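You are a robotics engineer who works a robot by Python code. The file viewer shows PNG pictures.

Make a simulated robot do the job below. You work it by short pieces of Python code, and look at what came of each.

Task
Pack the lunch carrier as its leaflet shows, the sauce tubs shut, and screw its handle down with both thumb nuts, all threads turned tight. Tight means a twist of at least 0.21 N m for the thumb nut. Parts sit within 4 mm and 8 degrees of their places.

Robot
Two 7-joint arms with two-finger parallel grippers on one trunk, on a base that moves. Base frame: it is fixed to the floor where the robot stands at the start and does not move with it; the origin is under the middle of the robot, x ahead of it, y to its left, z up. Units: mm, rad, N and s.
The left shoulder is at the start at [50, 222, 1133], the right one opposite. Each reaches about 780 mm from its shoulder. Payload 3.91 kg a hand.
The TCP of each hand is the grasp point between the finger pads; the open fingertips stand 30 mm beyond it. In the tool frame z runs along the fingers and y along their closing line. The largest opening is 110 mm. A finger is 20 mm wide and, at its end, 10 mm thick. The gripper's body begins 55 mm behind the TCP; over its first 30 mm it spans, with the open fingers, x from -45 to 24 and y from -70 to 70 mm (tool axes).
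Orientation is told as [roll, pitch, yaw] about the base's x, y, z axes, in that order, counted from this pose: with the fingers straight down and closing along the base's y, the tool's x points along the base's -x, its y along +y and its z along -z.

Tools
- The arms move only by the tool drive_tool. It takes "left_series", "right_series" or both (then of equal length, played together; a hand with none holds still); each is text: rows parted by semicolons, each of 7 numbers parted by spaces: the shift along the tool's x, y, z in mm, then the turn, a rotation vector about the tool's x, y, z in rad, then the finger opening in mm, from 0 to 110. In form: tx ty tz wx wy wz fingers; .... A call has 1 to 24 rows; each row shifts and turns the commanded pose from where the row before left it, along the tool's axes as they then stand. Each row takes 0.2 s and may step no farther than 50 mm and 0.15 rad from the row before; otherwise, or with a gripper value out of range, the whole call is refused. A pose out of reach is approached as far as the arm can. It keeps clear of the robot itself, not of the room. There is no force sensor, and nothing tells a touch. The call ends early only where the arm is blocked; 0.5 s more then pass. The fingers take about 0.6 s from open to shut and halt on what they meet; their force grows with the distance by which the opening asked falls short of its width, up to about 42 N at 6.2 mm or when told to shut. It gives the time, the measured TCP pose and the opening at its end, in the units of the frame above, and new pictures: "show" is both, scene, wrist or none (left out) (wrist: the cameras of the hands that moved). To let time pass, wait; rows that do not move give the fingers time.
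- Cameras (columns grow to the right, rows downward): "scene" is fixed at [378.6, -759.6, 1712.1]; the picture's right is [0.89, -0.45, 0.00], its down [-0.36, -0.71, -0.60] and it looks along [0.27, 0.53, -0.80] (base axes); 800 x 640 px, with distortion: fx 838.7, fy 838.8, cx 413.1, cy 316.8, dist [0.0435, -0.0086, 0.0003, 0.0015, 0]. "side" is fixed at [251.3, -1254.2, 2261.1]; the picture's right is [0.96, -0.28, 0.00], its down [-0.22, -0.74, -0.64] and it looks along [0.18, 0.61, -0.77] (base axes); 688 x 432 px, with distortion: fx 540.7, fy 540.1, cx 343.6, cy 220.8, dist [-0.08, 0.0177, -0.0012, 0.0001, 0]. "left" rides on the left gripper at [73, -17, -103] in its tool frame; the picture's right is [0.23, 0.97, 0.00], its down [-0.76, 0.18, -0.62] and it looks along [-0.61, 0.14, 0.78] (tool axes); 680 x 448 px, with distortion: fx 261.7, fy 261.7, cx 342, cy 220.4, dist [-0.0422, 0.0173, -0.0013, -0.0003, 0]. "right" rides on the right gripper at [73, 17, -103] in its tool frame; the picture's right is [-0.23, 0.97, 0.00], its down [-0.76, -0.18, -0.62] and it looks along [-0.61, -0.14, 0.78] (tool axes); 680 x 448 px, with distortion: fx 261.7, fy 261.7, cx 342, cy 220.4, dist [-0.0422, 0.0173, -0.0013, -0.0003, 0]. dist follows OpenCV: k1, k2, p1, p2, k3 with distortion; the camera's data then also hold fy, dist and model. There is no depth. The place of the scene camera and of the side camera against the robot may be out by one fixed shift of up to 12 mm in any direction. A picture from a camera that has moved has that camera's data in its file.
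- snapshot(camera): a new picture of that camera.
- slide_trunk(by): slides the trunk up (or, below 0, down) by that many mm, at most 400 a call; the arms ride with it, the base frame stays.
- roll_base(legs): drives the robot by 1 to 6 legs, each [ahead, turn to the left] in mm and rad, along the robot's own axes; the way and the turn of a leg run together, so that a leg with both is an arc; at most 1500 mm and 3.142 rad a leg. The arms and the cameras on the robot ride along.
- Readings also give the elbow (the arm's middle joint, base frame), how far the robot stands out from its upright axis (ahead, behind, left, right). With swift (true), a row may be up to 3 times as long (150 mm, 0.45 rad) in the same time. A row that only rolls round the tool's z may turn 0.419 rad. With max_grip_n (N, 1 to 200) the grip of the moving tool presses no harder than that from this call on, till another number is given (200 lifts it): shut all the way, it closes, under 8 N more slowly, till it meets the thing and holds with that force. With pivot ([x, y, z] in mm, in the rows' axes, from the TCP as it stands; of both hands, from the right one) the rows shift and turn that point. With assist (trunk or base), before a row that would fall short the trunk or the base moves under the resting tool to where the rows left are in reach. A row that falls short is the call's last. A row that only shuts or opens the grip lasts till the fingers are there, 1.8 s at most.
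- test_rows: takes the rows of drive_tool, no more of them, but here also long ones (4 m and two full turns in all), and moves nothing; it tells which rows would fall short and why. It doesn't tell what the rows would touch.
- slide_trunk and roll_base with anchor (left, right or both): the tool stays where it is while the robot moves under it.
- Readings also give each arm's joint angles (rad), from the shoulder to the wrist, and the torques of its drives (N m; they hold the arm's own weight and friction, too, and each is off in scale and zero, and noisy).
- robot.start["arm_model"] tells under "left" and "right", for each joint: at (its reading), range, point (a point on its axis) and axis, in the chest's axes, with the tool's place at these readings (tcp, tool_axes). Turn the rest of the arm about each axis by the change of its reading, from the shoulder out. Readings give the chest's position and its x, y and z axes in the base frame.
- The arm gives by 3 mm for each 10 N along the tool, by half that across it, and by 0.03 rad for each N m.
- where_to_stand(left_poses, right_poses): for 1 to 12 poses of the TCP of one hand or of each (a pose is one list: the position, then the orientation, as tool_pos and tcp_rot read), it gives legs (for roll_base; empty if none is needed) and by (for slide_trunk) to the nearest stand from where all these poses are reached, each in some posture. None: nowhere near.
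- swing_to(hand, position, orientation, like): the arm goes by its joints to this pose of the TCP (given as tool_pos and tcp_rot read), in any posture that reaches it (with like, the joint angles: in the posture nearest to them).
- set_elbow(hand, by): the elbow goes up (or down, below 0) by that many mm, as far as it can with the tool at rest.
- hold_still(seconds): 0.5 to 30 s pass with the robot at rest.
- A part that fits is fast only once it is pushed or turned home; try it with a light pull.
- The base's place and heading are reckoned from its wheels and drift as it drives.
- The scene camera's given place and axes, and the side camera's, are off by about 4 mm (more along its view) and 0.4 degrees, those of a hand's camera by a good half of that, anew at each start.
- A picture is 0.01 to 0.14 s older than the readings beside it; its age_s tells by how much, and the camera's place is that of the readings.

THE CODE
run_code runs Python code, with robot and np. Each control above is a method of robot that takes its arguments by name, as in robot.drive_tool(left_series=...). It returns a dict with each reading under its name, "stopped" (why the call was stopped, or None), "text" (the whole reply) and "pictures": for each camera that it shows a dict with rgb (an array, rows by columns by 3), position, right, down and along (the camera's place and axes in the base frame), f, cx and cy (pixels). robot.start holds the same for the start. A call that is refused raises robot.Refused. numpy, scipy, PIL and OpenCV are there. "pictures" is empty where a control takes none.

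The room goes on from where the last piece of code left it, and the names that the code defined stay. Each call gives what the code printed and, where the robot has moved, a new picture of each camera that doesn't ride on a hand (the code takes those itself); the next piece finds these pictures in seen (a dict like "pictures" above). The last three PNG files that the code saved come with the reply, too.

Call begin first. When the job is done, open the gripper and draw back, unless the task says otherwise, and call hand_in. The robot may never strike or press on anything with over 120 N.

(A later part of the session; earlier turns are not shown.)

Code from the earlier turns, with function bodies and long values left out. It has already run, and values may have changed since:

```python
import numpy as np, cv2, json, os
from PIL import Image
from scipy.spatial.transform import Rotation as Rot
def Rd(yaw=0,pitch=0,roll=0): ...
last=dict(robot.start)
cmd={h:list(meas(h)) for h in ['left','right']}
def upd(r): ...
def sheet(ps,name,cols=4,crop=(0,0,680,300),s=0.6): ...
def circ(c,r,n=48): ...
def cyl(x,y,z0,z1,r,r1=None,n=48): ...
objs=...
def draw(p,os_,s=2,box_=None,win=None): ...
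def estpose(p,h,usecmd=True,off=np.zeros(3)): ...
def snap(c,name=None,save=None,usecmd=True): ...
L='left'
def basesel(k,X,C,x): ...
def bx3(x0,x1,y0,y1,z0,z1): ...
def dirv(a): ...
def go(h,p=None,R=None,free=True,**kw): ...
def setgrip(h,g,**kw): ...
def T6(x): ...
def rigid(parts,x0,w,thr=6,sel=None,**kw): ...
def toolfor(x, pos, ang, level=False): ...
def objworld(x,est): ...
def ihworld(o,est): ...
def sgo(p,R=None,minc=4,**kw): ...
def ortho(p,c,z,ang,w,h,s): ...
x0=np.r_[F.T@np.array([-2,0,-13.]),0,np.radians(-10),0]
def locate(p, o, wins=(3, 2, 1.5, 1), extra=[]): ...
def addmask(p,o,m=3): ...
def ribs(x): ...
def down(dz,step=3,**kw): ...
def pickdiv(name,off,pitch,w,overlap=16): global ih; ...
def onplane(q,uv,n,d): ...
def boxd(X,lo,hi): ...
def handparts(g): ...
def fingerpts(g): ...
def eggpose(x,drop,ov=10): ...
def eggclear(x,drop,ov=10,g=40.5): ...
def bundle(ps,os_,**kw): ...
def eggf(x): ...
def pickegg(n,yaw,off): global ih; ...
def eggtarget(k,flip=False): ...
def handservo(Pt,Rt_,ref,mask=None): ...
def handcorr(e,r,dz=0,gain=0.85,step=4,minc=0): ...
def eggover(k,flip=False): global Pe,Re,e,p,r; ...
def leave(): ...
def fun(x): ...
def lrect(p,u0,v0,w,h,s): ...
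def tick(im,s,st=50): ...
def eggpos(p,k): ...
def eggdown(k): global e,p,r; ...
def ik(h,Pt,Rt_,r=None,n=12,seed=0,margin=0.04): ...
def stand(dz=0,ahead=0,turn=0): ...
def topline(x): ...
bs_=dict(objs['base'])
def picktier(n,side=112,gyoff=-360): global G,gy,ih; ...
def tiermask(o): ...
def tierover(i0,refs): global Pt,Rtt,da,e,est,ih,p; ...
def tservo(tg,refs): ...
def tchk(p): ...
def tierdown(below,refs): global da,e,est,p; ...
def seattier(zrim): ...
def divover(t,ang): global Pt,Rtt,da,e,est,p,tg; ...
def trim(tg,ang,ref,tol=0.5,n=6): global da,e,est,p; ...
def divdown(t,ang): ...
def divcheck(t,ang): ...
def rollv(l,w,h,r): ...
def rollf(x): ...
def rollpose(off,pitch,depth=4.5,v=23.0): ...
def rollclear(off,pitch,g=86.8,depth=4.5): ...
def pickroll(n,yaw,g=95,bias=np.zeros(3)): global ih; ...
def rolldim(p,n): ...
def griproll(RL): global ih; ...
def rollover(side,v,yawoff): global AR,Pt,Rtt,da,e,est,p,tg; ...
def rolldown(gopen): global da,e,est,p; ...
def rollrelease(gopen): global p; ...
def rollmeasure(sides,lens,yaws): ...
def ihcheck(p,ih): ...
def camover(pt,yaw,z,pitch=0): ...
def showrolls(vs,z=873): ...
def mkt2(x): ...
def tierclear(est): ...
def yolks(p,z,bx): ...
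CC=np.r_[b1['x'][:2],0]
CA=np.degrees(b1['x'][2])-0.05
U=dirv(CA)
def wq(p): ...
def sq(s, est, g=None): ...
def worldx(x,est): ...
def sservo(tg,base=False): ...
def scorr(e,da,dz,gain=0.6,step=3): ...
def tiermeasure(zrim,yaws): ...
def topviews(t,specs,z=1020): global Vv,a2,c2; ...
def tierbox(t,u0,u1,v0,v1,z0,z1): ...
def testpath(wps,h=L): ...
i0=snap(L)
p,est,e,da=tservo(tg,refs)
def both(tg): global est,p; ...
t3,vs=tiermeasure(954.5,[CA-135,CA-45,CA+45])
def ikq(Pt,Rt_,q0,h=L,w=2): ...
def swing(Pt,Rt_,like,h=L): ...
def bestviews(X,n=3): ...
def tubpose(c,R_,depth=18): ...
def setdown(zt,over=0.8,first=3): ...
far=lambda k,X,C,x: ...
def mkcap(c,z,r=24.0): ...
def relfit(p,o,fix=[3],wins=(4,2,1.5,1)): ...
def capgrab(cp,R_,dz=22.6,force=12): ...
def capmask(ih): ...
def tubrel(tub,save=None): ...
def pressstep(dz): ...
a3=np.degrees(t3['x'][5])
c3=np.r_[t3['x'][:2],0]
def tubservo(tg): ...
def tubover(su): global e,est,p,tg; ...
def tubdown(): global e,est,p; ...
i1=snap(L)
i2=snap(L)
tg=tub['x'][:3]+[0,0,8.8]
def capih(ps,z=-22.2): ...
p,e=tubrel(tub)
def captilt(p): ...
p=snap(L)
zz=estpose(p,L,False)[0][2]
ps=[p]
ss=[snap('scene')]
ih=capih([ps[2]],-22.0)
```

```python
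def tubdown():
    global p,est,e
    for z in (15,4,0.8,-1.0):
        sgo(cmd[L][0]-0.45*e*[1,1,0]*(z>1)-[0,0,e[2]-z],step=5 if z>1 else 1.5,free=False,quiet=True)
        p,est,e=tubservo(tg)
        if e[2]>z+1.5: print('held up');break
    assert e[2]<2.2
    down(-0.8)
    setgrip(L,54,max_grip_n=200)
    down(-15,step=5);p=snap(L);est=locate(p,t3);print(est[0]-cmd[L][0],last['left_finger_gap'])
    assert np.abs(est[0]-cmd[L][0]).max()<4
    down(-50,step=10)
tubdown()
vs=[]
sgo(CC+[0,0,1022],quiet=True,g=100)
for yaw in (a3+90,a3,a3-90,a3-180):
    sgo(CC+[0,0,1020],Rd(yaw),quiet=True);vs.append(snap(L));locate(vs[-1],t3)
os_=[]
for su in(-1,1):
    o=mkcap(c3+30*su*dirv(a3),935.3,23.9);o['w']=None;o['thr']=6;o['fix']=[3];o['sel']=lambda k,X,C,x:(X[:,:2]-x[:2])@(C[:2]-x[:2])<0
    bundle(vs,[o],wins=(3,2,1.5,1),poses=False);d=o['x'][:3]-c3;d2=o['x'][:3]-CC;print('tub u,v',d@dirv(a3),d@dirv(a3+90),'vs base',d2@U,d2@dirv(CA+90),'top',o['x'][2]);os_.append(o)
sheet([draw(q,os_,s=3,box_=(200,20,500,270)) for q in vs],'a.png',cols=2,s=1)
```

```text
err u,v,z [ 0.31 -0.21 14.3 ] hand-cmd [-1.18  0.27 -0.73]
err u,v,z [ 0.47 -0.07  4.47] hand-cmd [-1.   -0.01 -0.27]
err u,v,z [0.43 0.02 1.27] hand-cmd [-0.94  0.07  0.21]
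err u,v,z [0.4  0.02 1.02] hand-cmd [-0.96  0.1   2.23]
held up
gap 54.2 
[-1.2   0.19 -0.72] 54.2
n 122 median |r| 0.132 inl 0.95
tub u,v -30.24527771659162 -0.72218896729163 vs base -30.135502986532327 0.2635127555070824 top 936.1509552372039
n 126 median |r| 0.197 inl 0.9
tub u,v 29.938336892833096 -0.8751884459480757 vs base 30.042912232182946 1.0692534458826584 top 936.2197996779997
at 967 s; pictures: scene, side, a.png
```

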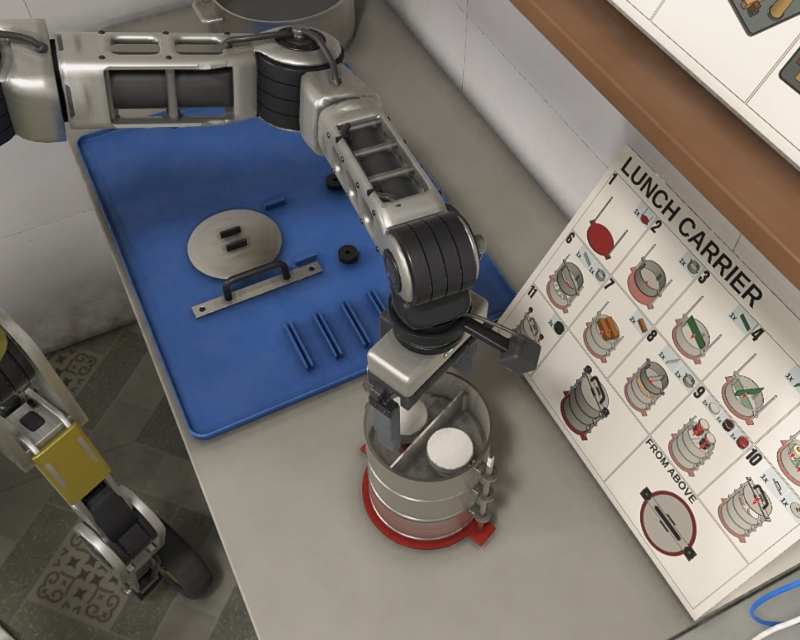

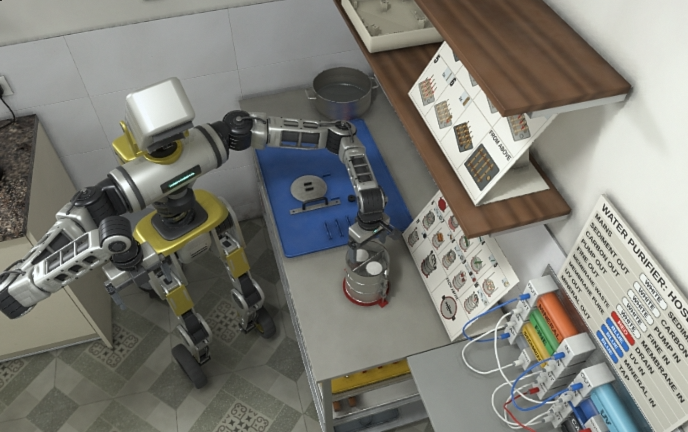

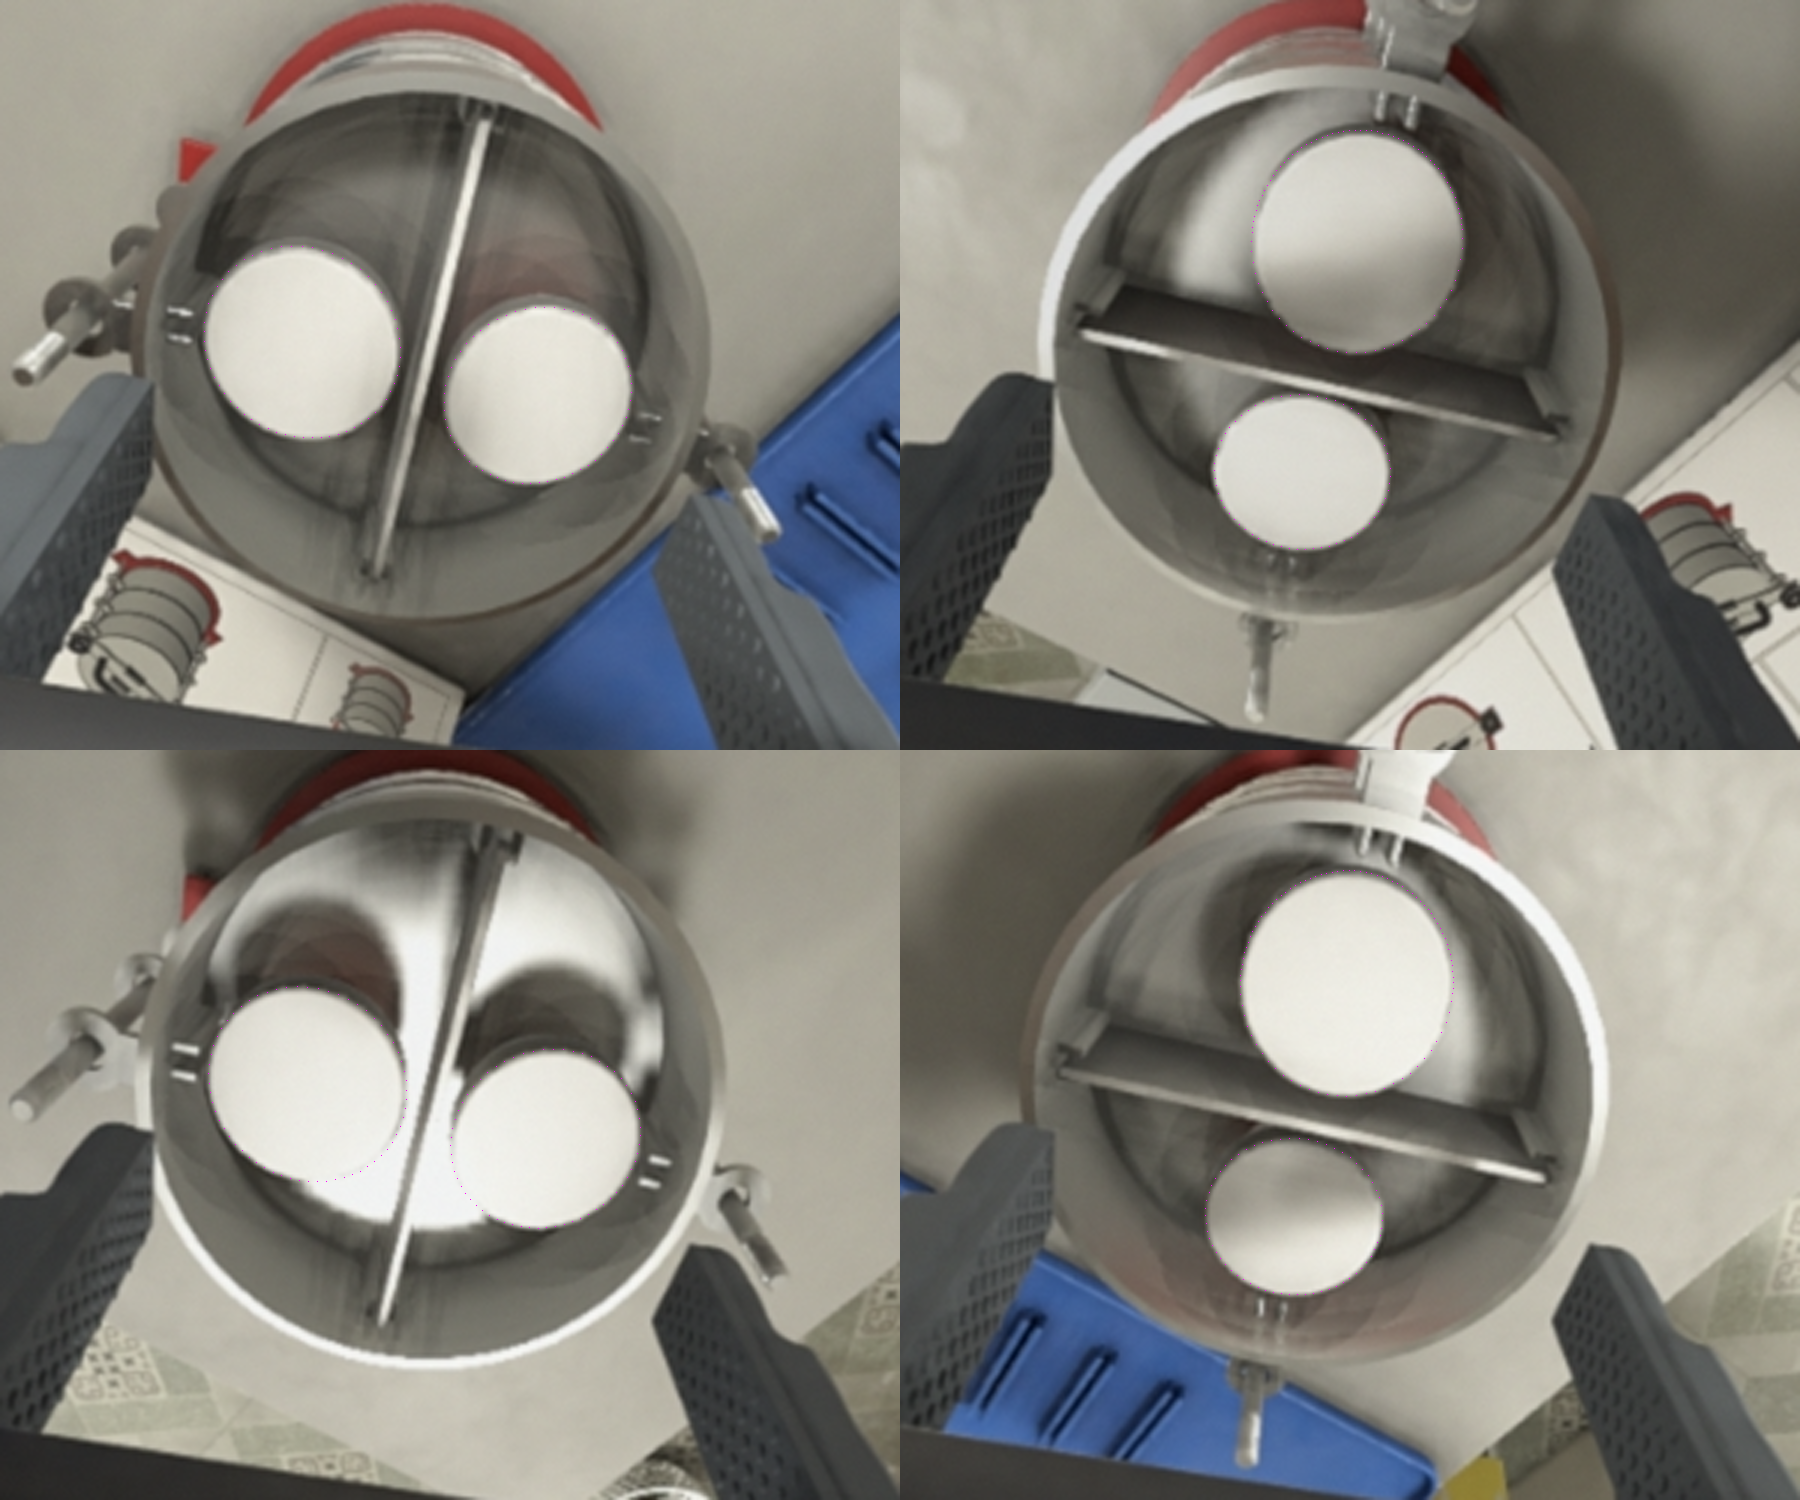

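```python
sgo(CC+[0,0,1030],Rd(-170),quiet=True)
go(L,[640,-100,980],Rd(-120),quiet=True,g=80)
ld=objs['lid']['x'];vs=[]
for P_,yaw in (([ld[0]+10,ld[1],885],-90),([ld[0]+10,ld[1],885],-10),([ld[0]+15,ld[1],885],-175)):
    go(L,P_,Rd(yaw));vs.append(snap(L))
sheet(vs,'a.png',cols=3,crop=(210,0,490,260),s=2.35)
Image.fromarray(np.hstack([ortho(q,ld[:2],824,0,80,80,8) for q in vs])).save('b.png')
```

```text
left t=974 pos [527.1  64.4 886. ] rpy [  0.11   0.23 -89.78] gap 80.4 err [-0.41  0.16  1.  ] rerr [ 0.23 -0.11  0.22] q [ 0.93  2.25 -2.08  2.23  1.19 -0.53 -0.34] 
left t=977 pos [527.5  64.4 886.1] rpy [  0.    -0.06 -10.2 ] gap 80.4 err [-0.01  0.16  1.1 ] rerr [-0.01 -0.06 -0.2 ] q [ 1.12  2.33 -2.14  2.23  1.21 -0.68  0.94] 
left t=982 pos [532.1  63.3 885.2] rpy [  -0.17   -0.06 -175.1 ] gap 80.4 err [-0.41 -0.94  0.2 ] rerr [ 0.17  0.07 -0.1 ] q [ 0.3   2.12 -1.75  2.22  0.88 -0.19 -1.31]
at 982 s; pictures: scene, side, a.png, b.png
```

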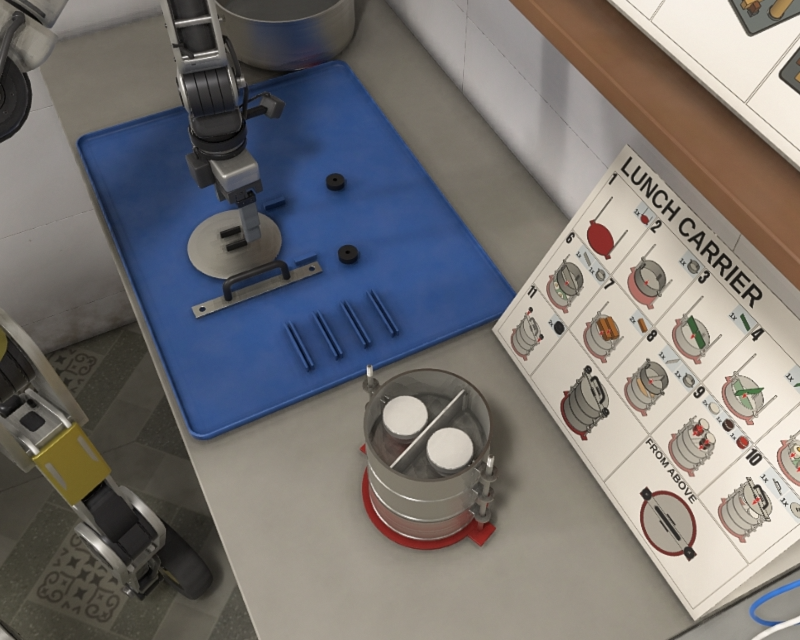

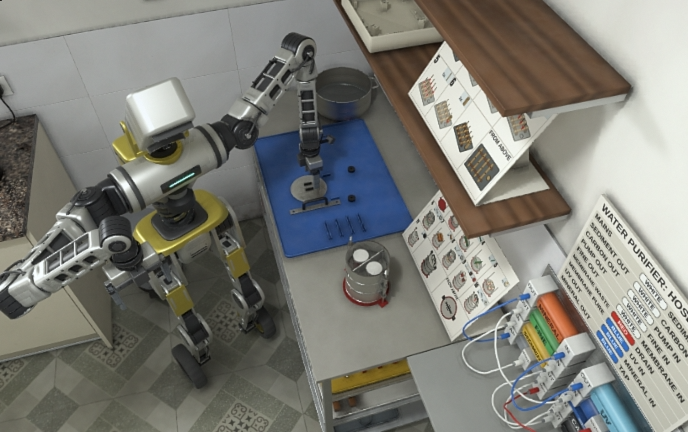

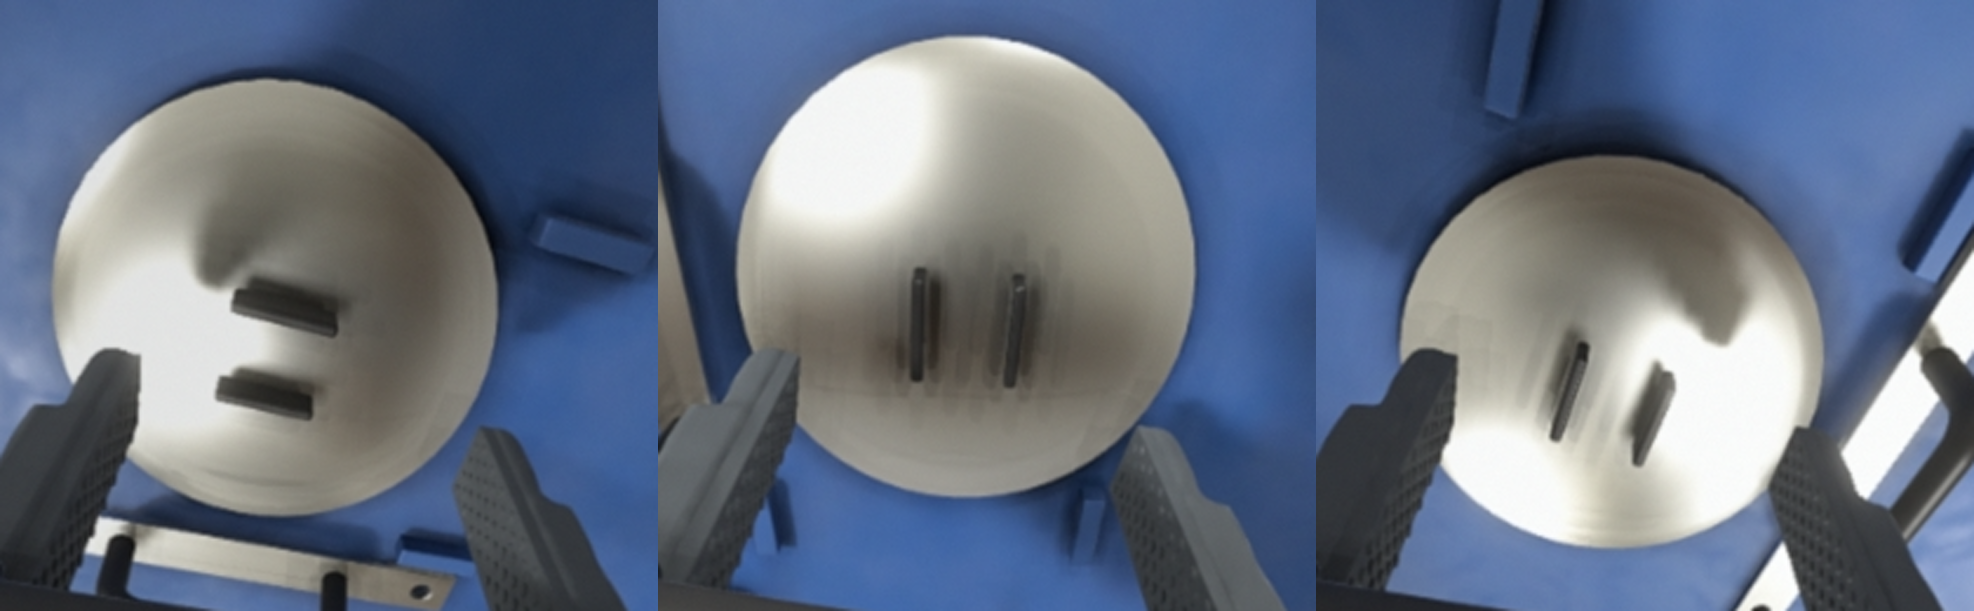

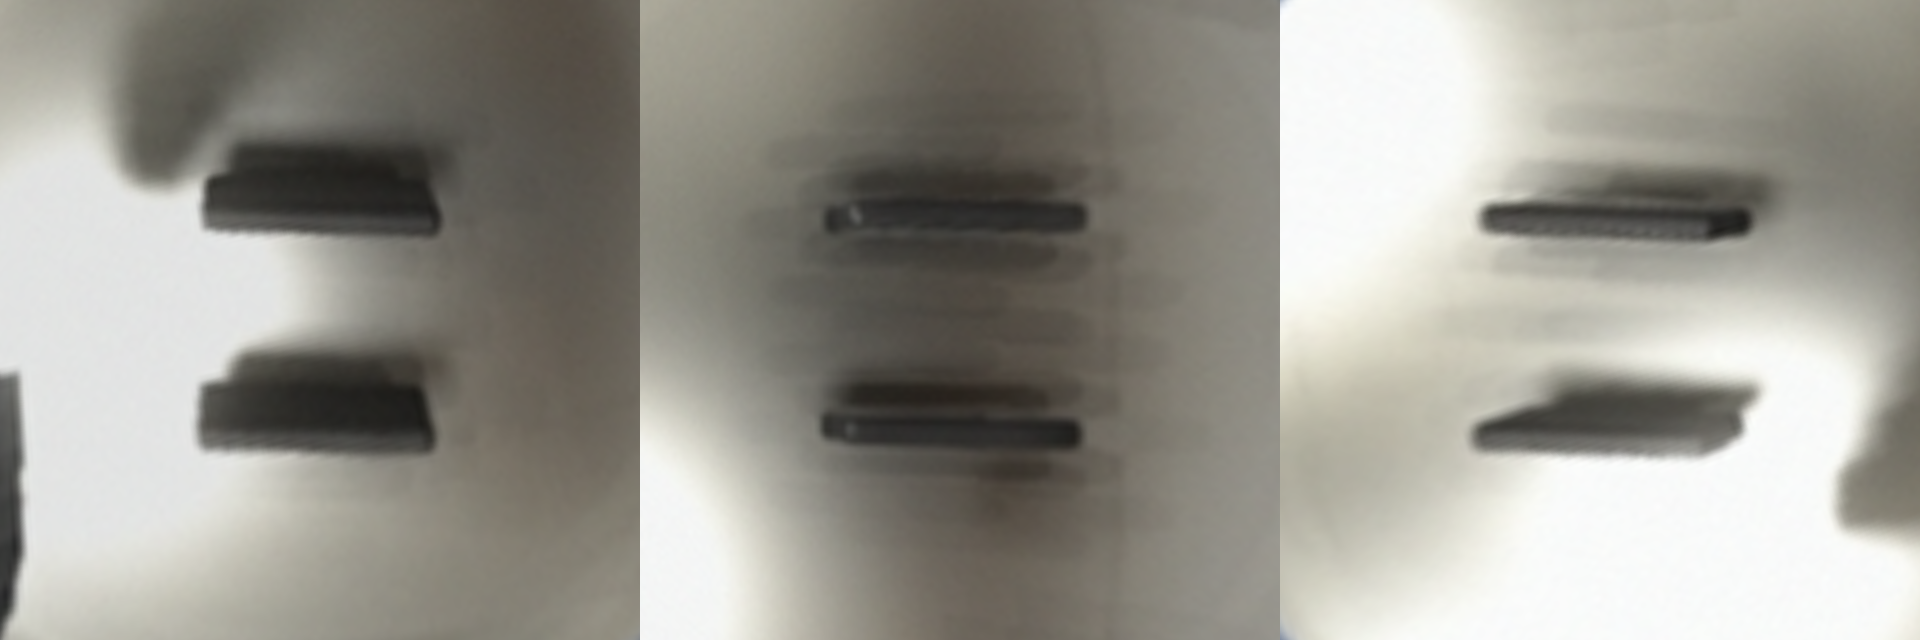

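```python
def lidf(x):
    cx,cy,z,a,R_,l,s_,t_,h_=x;Rz=Rot.from_euler('z',a).as_matrix()
    return [circ((cx,cy,z),R_,96)]+[bx3(-l/2,l/2,k*s_-t_/2,k*s_+t_/2,0,h_)@Rz.T+[cx,cy,z] for k in(1,-1)]
lo=dict(x=np.array([ld[0],ld[1],811.3,np.radians(-1.7),66.2,30,13.5,3,14]),f=lidf,w=[(1,0,-1),None,None],thr=8)
lo['sel']=lambda k,X,C,x:((X[:,:2]-x[:2])@(C[:2]-x[:2])<2000) if k==0 else X[:,2]>x[2]+2
bundle(vs,[lo],wins=(3,2,1.5,1));print(lo['x'],np.degrees(lo['x'][3]),[q['d'][:3].round(1) for q in vs])
la_=np.degrees(lo['x'][3]);Rl=Rd(la_);Pl=np.r_[lo['x'][:2],lo['x'][2]+2.0+30]
go(L,Pl+[10,0,45],Rd(-90),quiet=True,g=44);go(L,Pl+[0,0,30],Rl)
p=snap(L);est=locate(p,lo);print(est[0]-Pl,np.degrees(Rot.from_matrix(est[1]@Rl.T).as_rotvec()))
Image.fromarray(draw(p,[lo],s=5,box_=(210,20,490,260))).save('a.png')
```

```text
n 412 median |r| 0.127 inl 0.99
[517.55  63.52 810.81  -0.03  66.34  29.09  13.49   3.6   14.65] -1.4460182507190624 [array([ 0.2, -0.2,  0.1]), array([-0.2, -0.2, -0. ]), array([-0. ,  0.4, -0. ])]
left t=988 pos [517.2  65.4 872.5] rpy [ 0.11 -0.11 -1.38] gap 44.2 err [-0.35  1.88 -0.31] rerr [ 0.11 -0.12  0.07] q [ 1.16  2.32 -2.22  2.23  1.11 -0.66  1.17] 
[-0.4   0.39 29.32] [ 0.1  -0.08  0.17]
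at 988 s; pictures: scene, side, a.png
```

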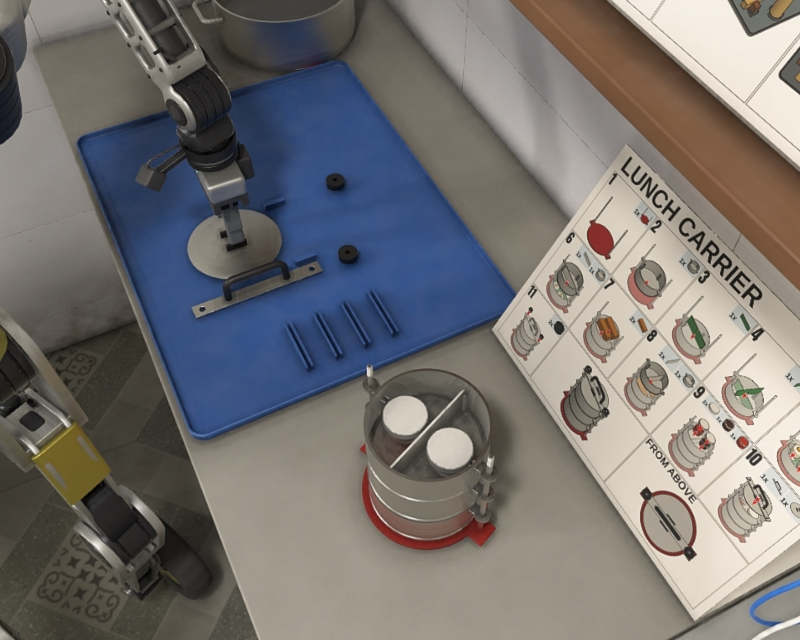

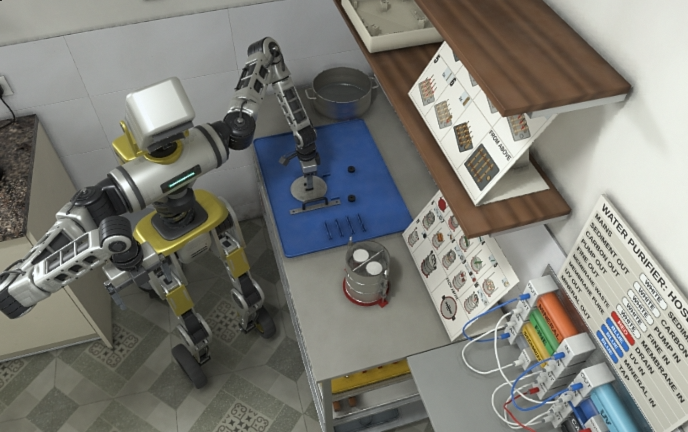

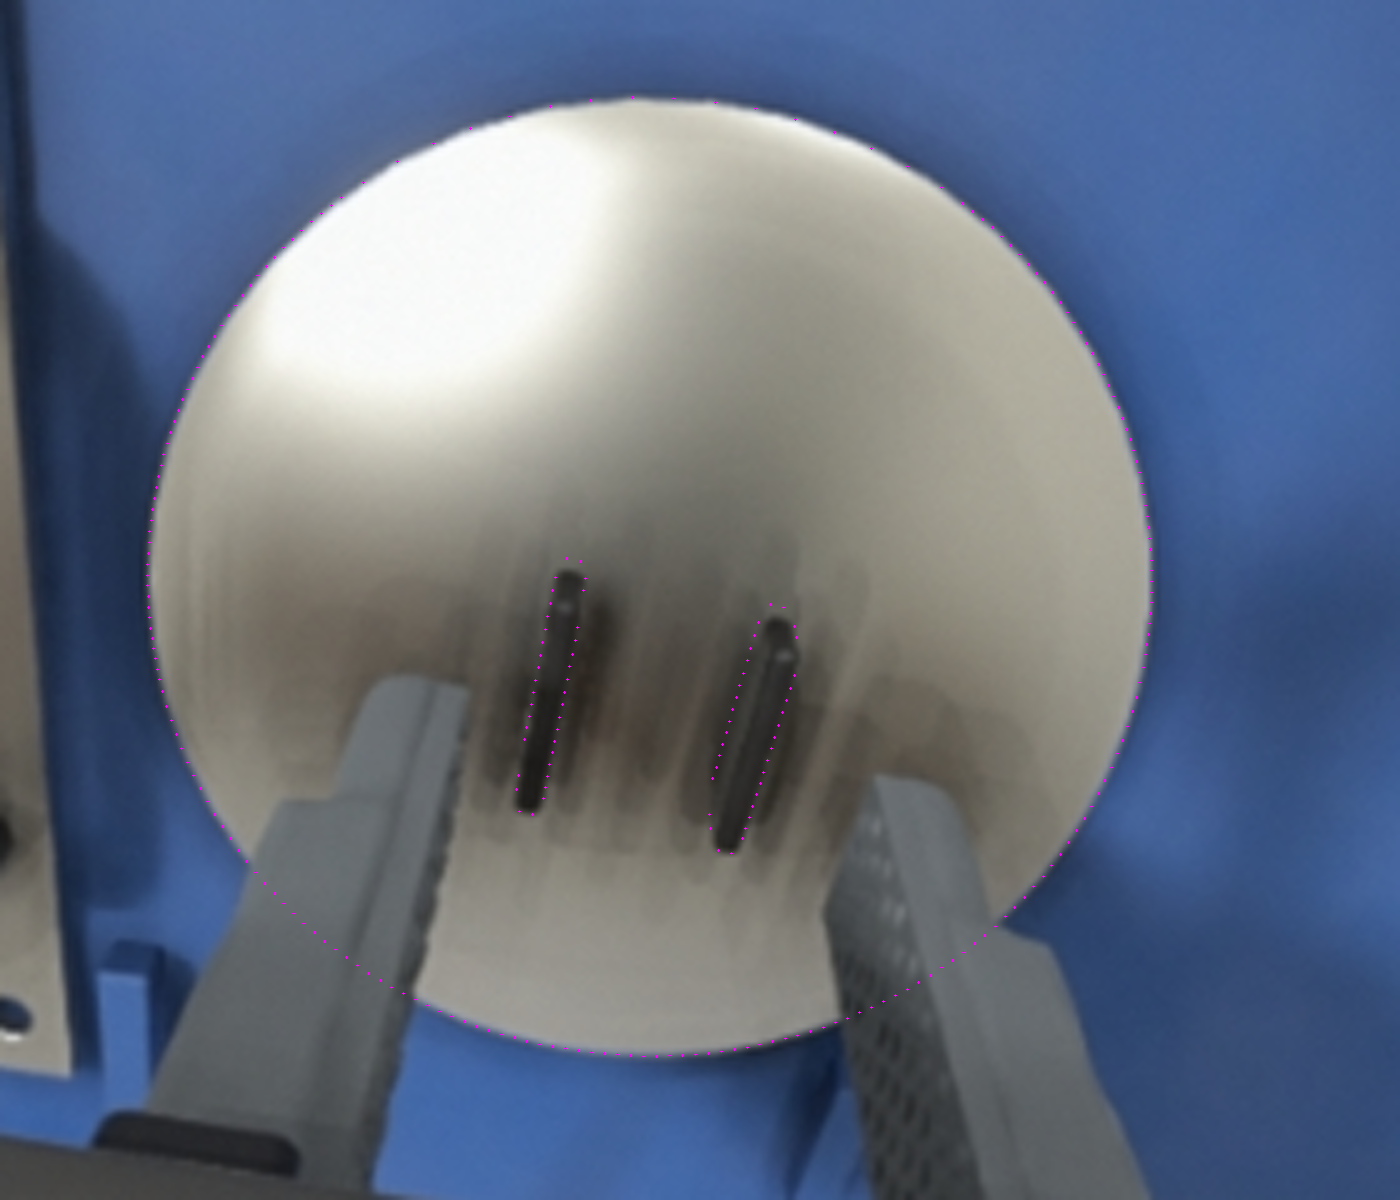

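```python
Pl[2]=lo['x'][2]+lo['x'][8]-10.5+30
for z in (8,0):
    err=est[0]-Pl;go(L,cmd[L][0]-err*[.7,.7,1]+[0,0,z],step=5,free=False,quiet=True);p=snap(L);est=locate(p,lo);print(est[0]-Pl,est[0]-cmd[L][0])
setgrip(L,0,max_grip_n=20);upd(robot.hold_still(seconds=0.4));print(last['left_finger_gap']);i0=snap(L)
go(L,cmd[L][0]+[8,0,50],step=8,free=False,quiet=True);i1=snap(L)
go(L,[640,-60,980],Rd(-35),step=25,free=False);i2=snap(L)
LIDP=[circ((0,0,0),66.3,96)]+[bx3(-14.55,14.55,k*13.49-1.8,k*13.49+1.8,4,14.65) for k in(1,-1)]
def mkl(x): return rigid(LIDP,x,[(1,0,-1),None,None],6,lambda k,X,C:(X[:,2]>10) if k else np.ones(len(X),bool))
x0=np.r_[0,0,lo['x'][2]-est[0][2],0,0,0];ih=mkl(x0);ih['prior']=lambda v:np.r_[(v[:3]-x0[:3])/[1,.3,.5],np.degrees(v[3:]-x0[3:])/[.2,1,.2]]
bundle([wq(q) for q in (i0,i1,i2)],[ih],wins=(3,2,1.5,1),poses=False);print(ih['x'][:3],x0[:3],np.degrees(ih['x'][3:]))
Image.fromarray(draw(wq(i2),[ih],s=5,box_=(190,30,510,300))).save('a.png')
```

```text
[-0.37 -0.53  8.14] [-0.59 -0.34 -0.53]
[ 0.49 -0.9   0.43] [ 0.01 -1.07 -0.1 ]
gap 30.2 
Traceback (most recent call last):
  File "code165", line 4, in <module>
    setgrip(L,0,max_grip_n=20);upd(robot.hold_still(seconds=0.4));print(last['left_finger_gap']);i0=snap(L)
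                                   ~~~~~~~~~~~~~~~~^^^^^^^^^^^^^
Refused: 0.4 is not a number from 0.5 to 30
at 991 s; pictures: scene, side
```

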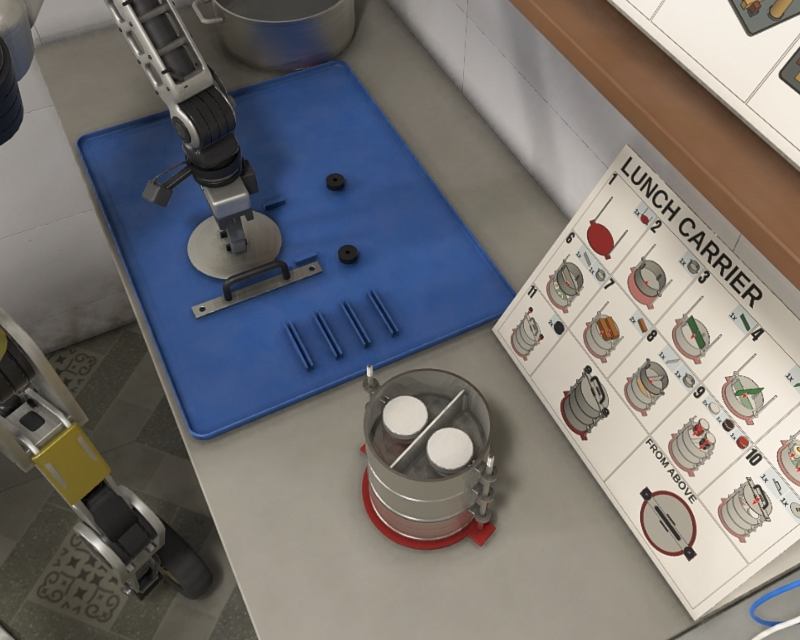

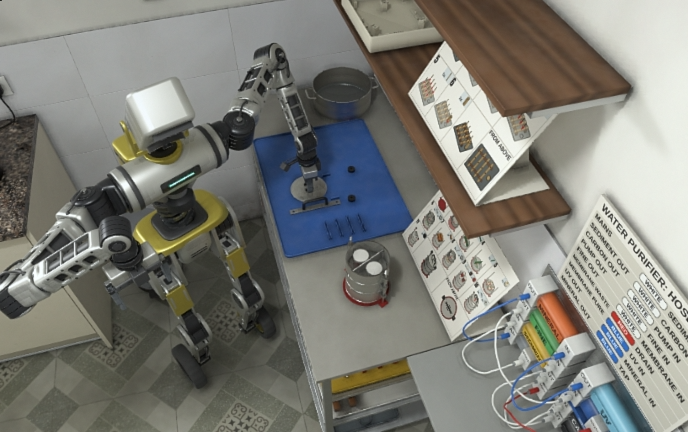

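```python
i0=snap(L)
go(L,cmd[L][0]+[0,0,60],step=8,free=False,quiet=True);i1=snap(L)
go(L,[640,-60,990],Rd(-35),step=25,free=False);i2=snap(L)
LIDP=[circ((0,0,0),66.3,96)]+[bx3(-14.55,14.55,k*13.49-1.8,k*13.49+1.8,4,14.65) for k in(1,-1)]
def mkl(x): return rigid(LIDP,x,[(1,0,-1),None,None],6,lambda k,X,C:(X[:,2]>10) if k else np.ones(len(X),bool))
x0=np.r_[0,0,lo['x'][2]-est[0][2],0,0,0];ih=mkl(x0);ih['prior']=lambda v:np.r_[(v[:3]-x0[:3])/[1,.3,.5],np.degrees(v[3:]-x0[3:])/[.2,1,.2]]
bundle([wq(q) for q in (i0,i1,i2)],[ih],wins=(3,2,1.5,1),poses=False);print(ih['x'][:3],x0[:3],np.degrees(ih['x'][3:]))
Image.fromarray(draw(wq(i2),[ih],s=5,box_=(190,30,510,300))).save('a.png')
```

```text
left t=995 pos [638.7 -60.5 989.8] rpy [ -0.06   0.23 -35.12] gap 30.2 err [-1.3 -0.5 -0.2] rerr [ 0.08  0.22 -0.12] q [ 0.94  2.09 -1.38  2.04  1.69 -1.11  0.48] 
n 455 median |r| 0.117 inl 0.97
[ -0.88   0.17 -34.51] [  0.     0.   -34.58] [0.08 0.14 0.03]
at 995 s; pictures: scene, side, a.png
```

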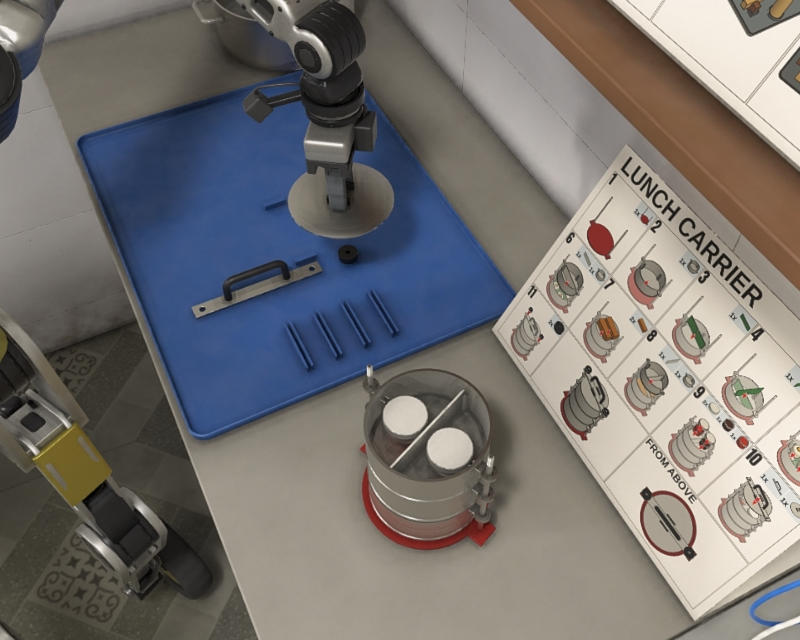

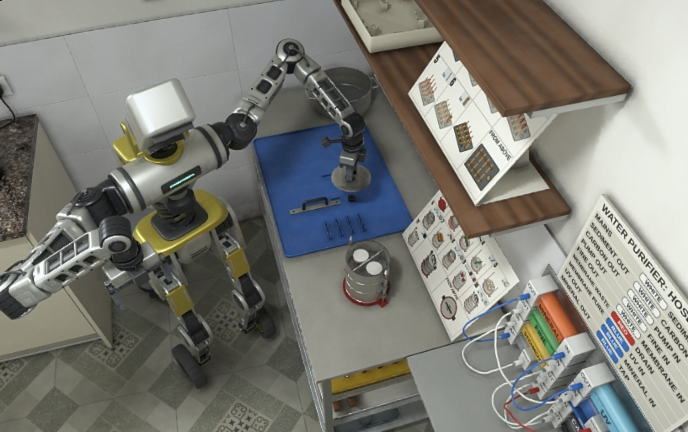

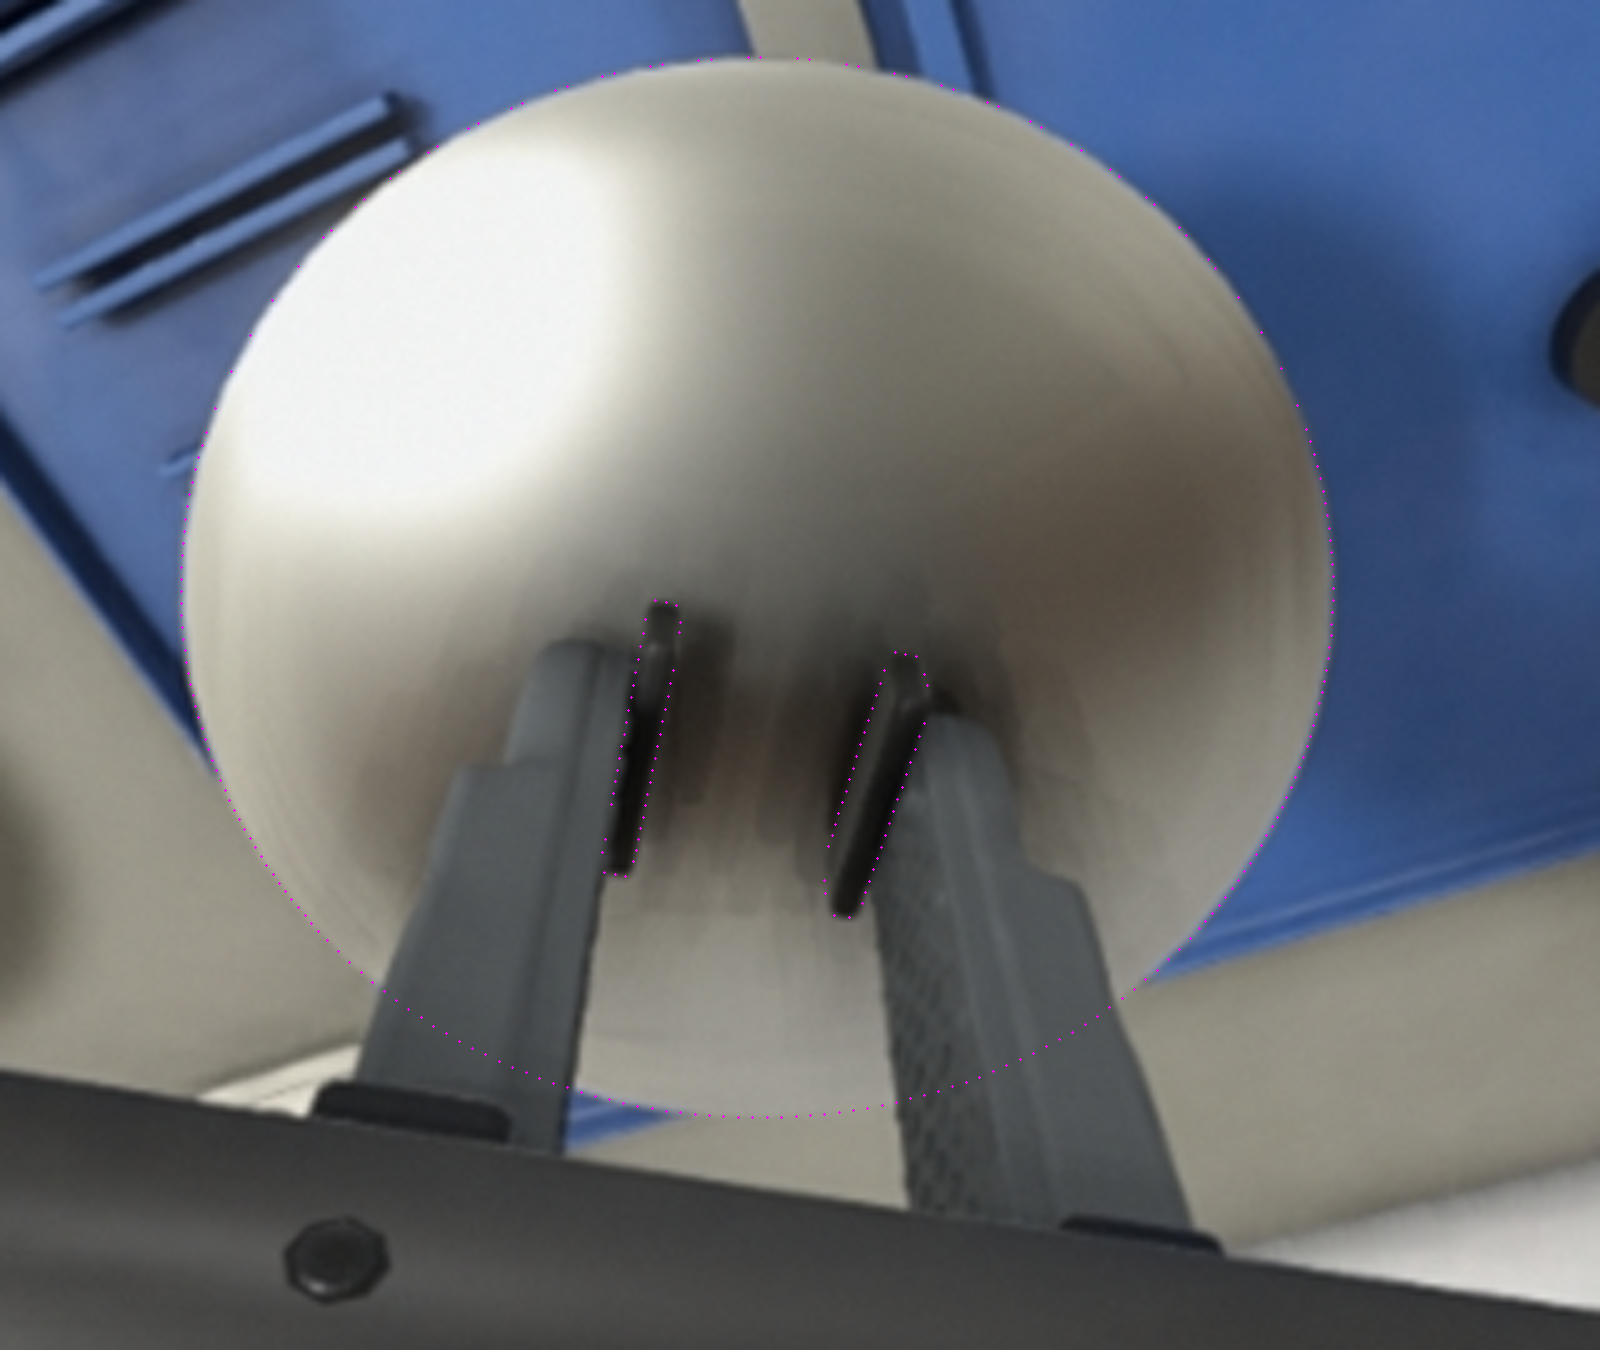

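```python
tg=np.r_[t3['x'][:2]*0.75+CC[:2]*0.25,t3['x'][2]+1.0]
def lidmask(): return dict(x=ih['x'],f=lambda x:[cyl(0,0,-6,4,66.8)@T6(x).T+x[:3]])
def lservo(save=None):
    global p,est
    p=snap(L);addmask(p,lidmask());bb=dict(bs_);bb['sel']=lambda k,X,C,x:(k>1)&(X[:,2]>958)|((k<2)&basesel(k,X,C,x)&((X[:,:2]-x[:2])@(C[:2]-x[:2])>3000))
    est=locate(p,t3,extra=[bb]);c,Rw=objworld(ih['x'],est);e=c-tg;da=(np.degrees(np.arctan2(Rw[1,0],Rw[0,0]))-CA+90)%180-90
    s=snap('scene');x0=worldx(ih['x'],est);o=rigid([circ((0,0,0),66.3,96)],x0,None,5);o['fix']=[2,3,4,5];s2=dict(s);s2['mask']=sq(s,est)['mask']
    bundle([s2],[o],wins=(2.5,1.5,1),poses=False,verbose=False)
    print('err',e,'%.2f'%da,'tilt',np.degrees(Rw[:2,2]),'hand-cmd',est[0]-cmd[L][0],'| scene',o['x'][:2]-tg[:2])
    if save:
        Image.fromarray(draw(p,[t3,ihworld(ih,est)],s=4,box_=(190,0,510,300))).save('a.png');Image.fromarray(draw(s,[o],s=6,box_=(330,340,530,560))).save('b.png')
    return e,da
Pt,Rtt=toolfor(ih['x'],tg,CA,True)
go(L,[640,-200,1045],Rtt,step=25,free=False,quiet=True)
sgo([Pt[0],Pt[1],1045],step=20,free=False,quiet=True)
sgo(Pt+[0,0,30],step=10,free=False,quiet=True)
e,da=lservo()
scorr(e,da,14-e[2],gain=0.8,step=6);e,da=lservo()
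scorr(e,da,8-e[2],gain=0.5);e,da=lservo(True)
```

```text
err [-1.74  0.32 28.31] -0.12 tilt [-0.13 -0.13] hand-cmd [-1.82  0.24 -1.7 ] | scene [-1.27  0.35]
err [-0.39 -0.34 14.29] -0.01 tilt [-0.19 -0.15] hand-cmd [-1.9  -0.17 -1.41] | scene [ 0.1  -0.12]
err [ 0.13 -0.03  7.96] -0.10 tilt [-0.07 -0.11] hand-cmd [-1.5  -0.01 -1.45] | scene [ 0.24 -0.14]
at 1002 s; pictures: scene, side, a.png, b.png
```

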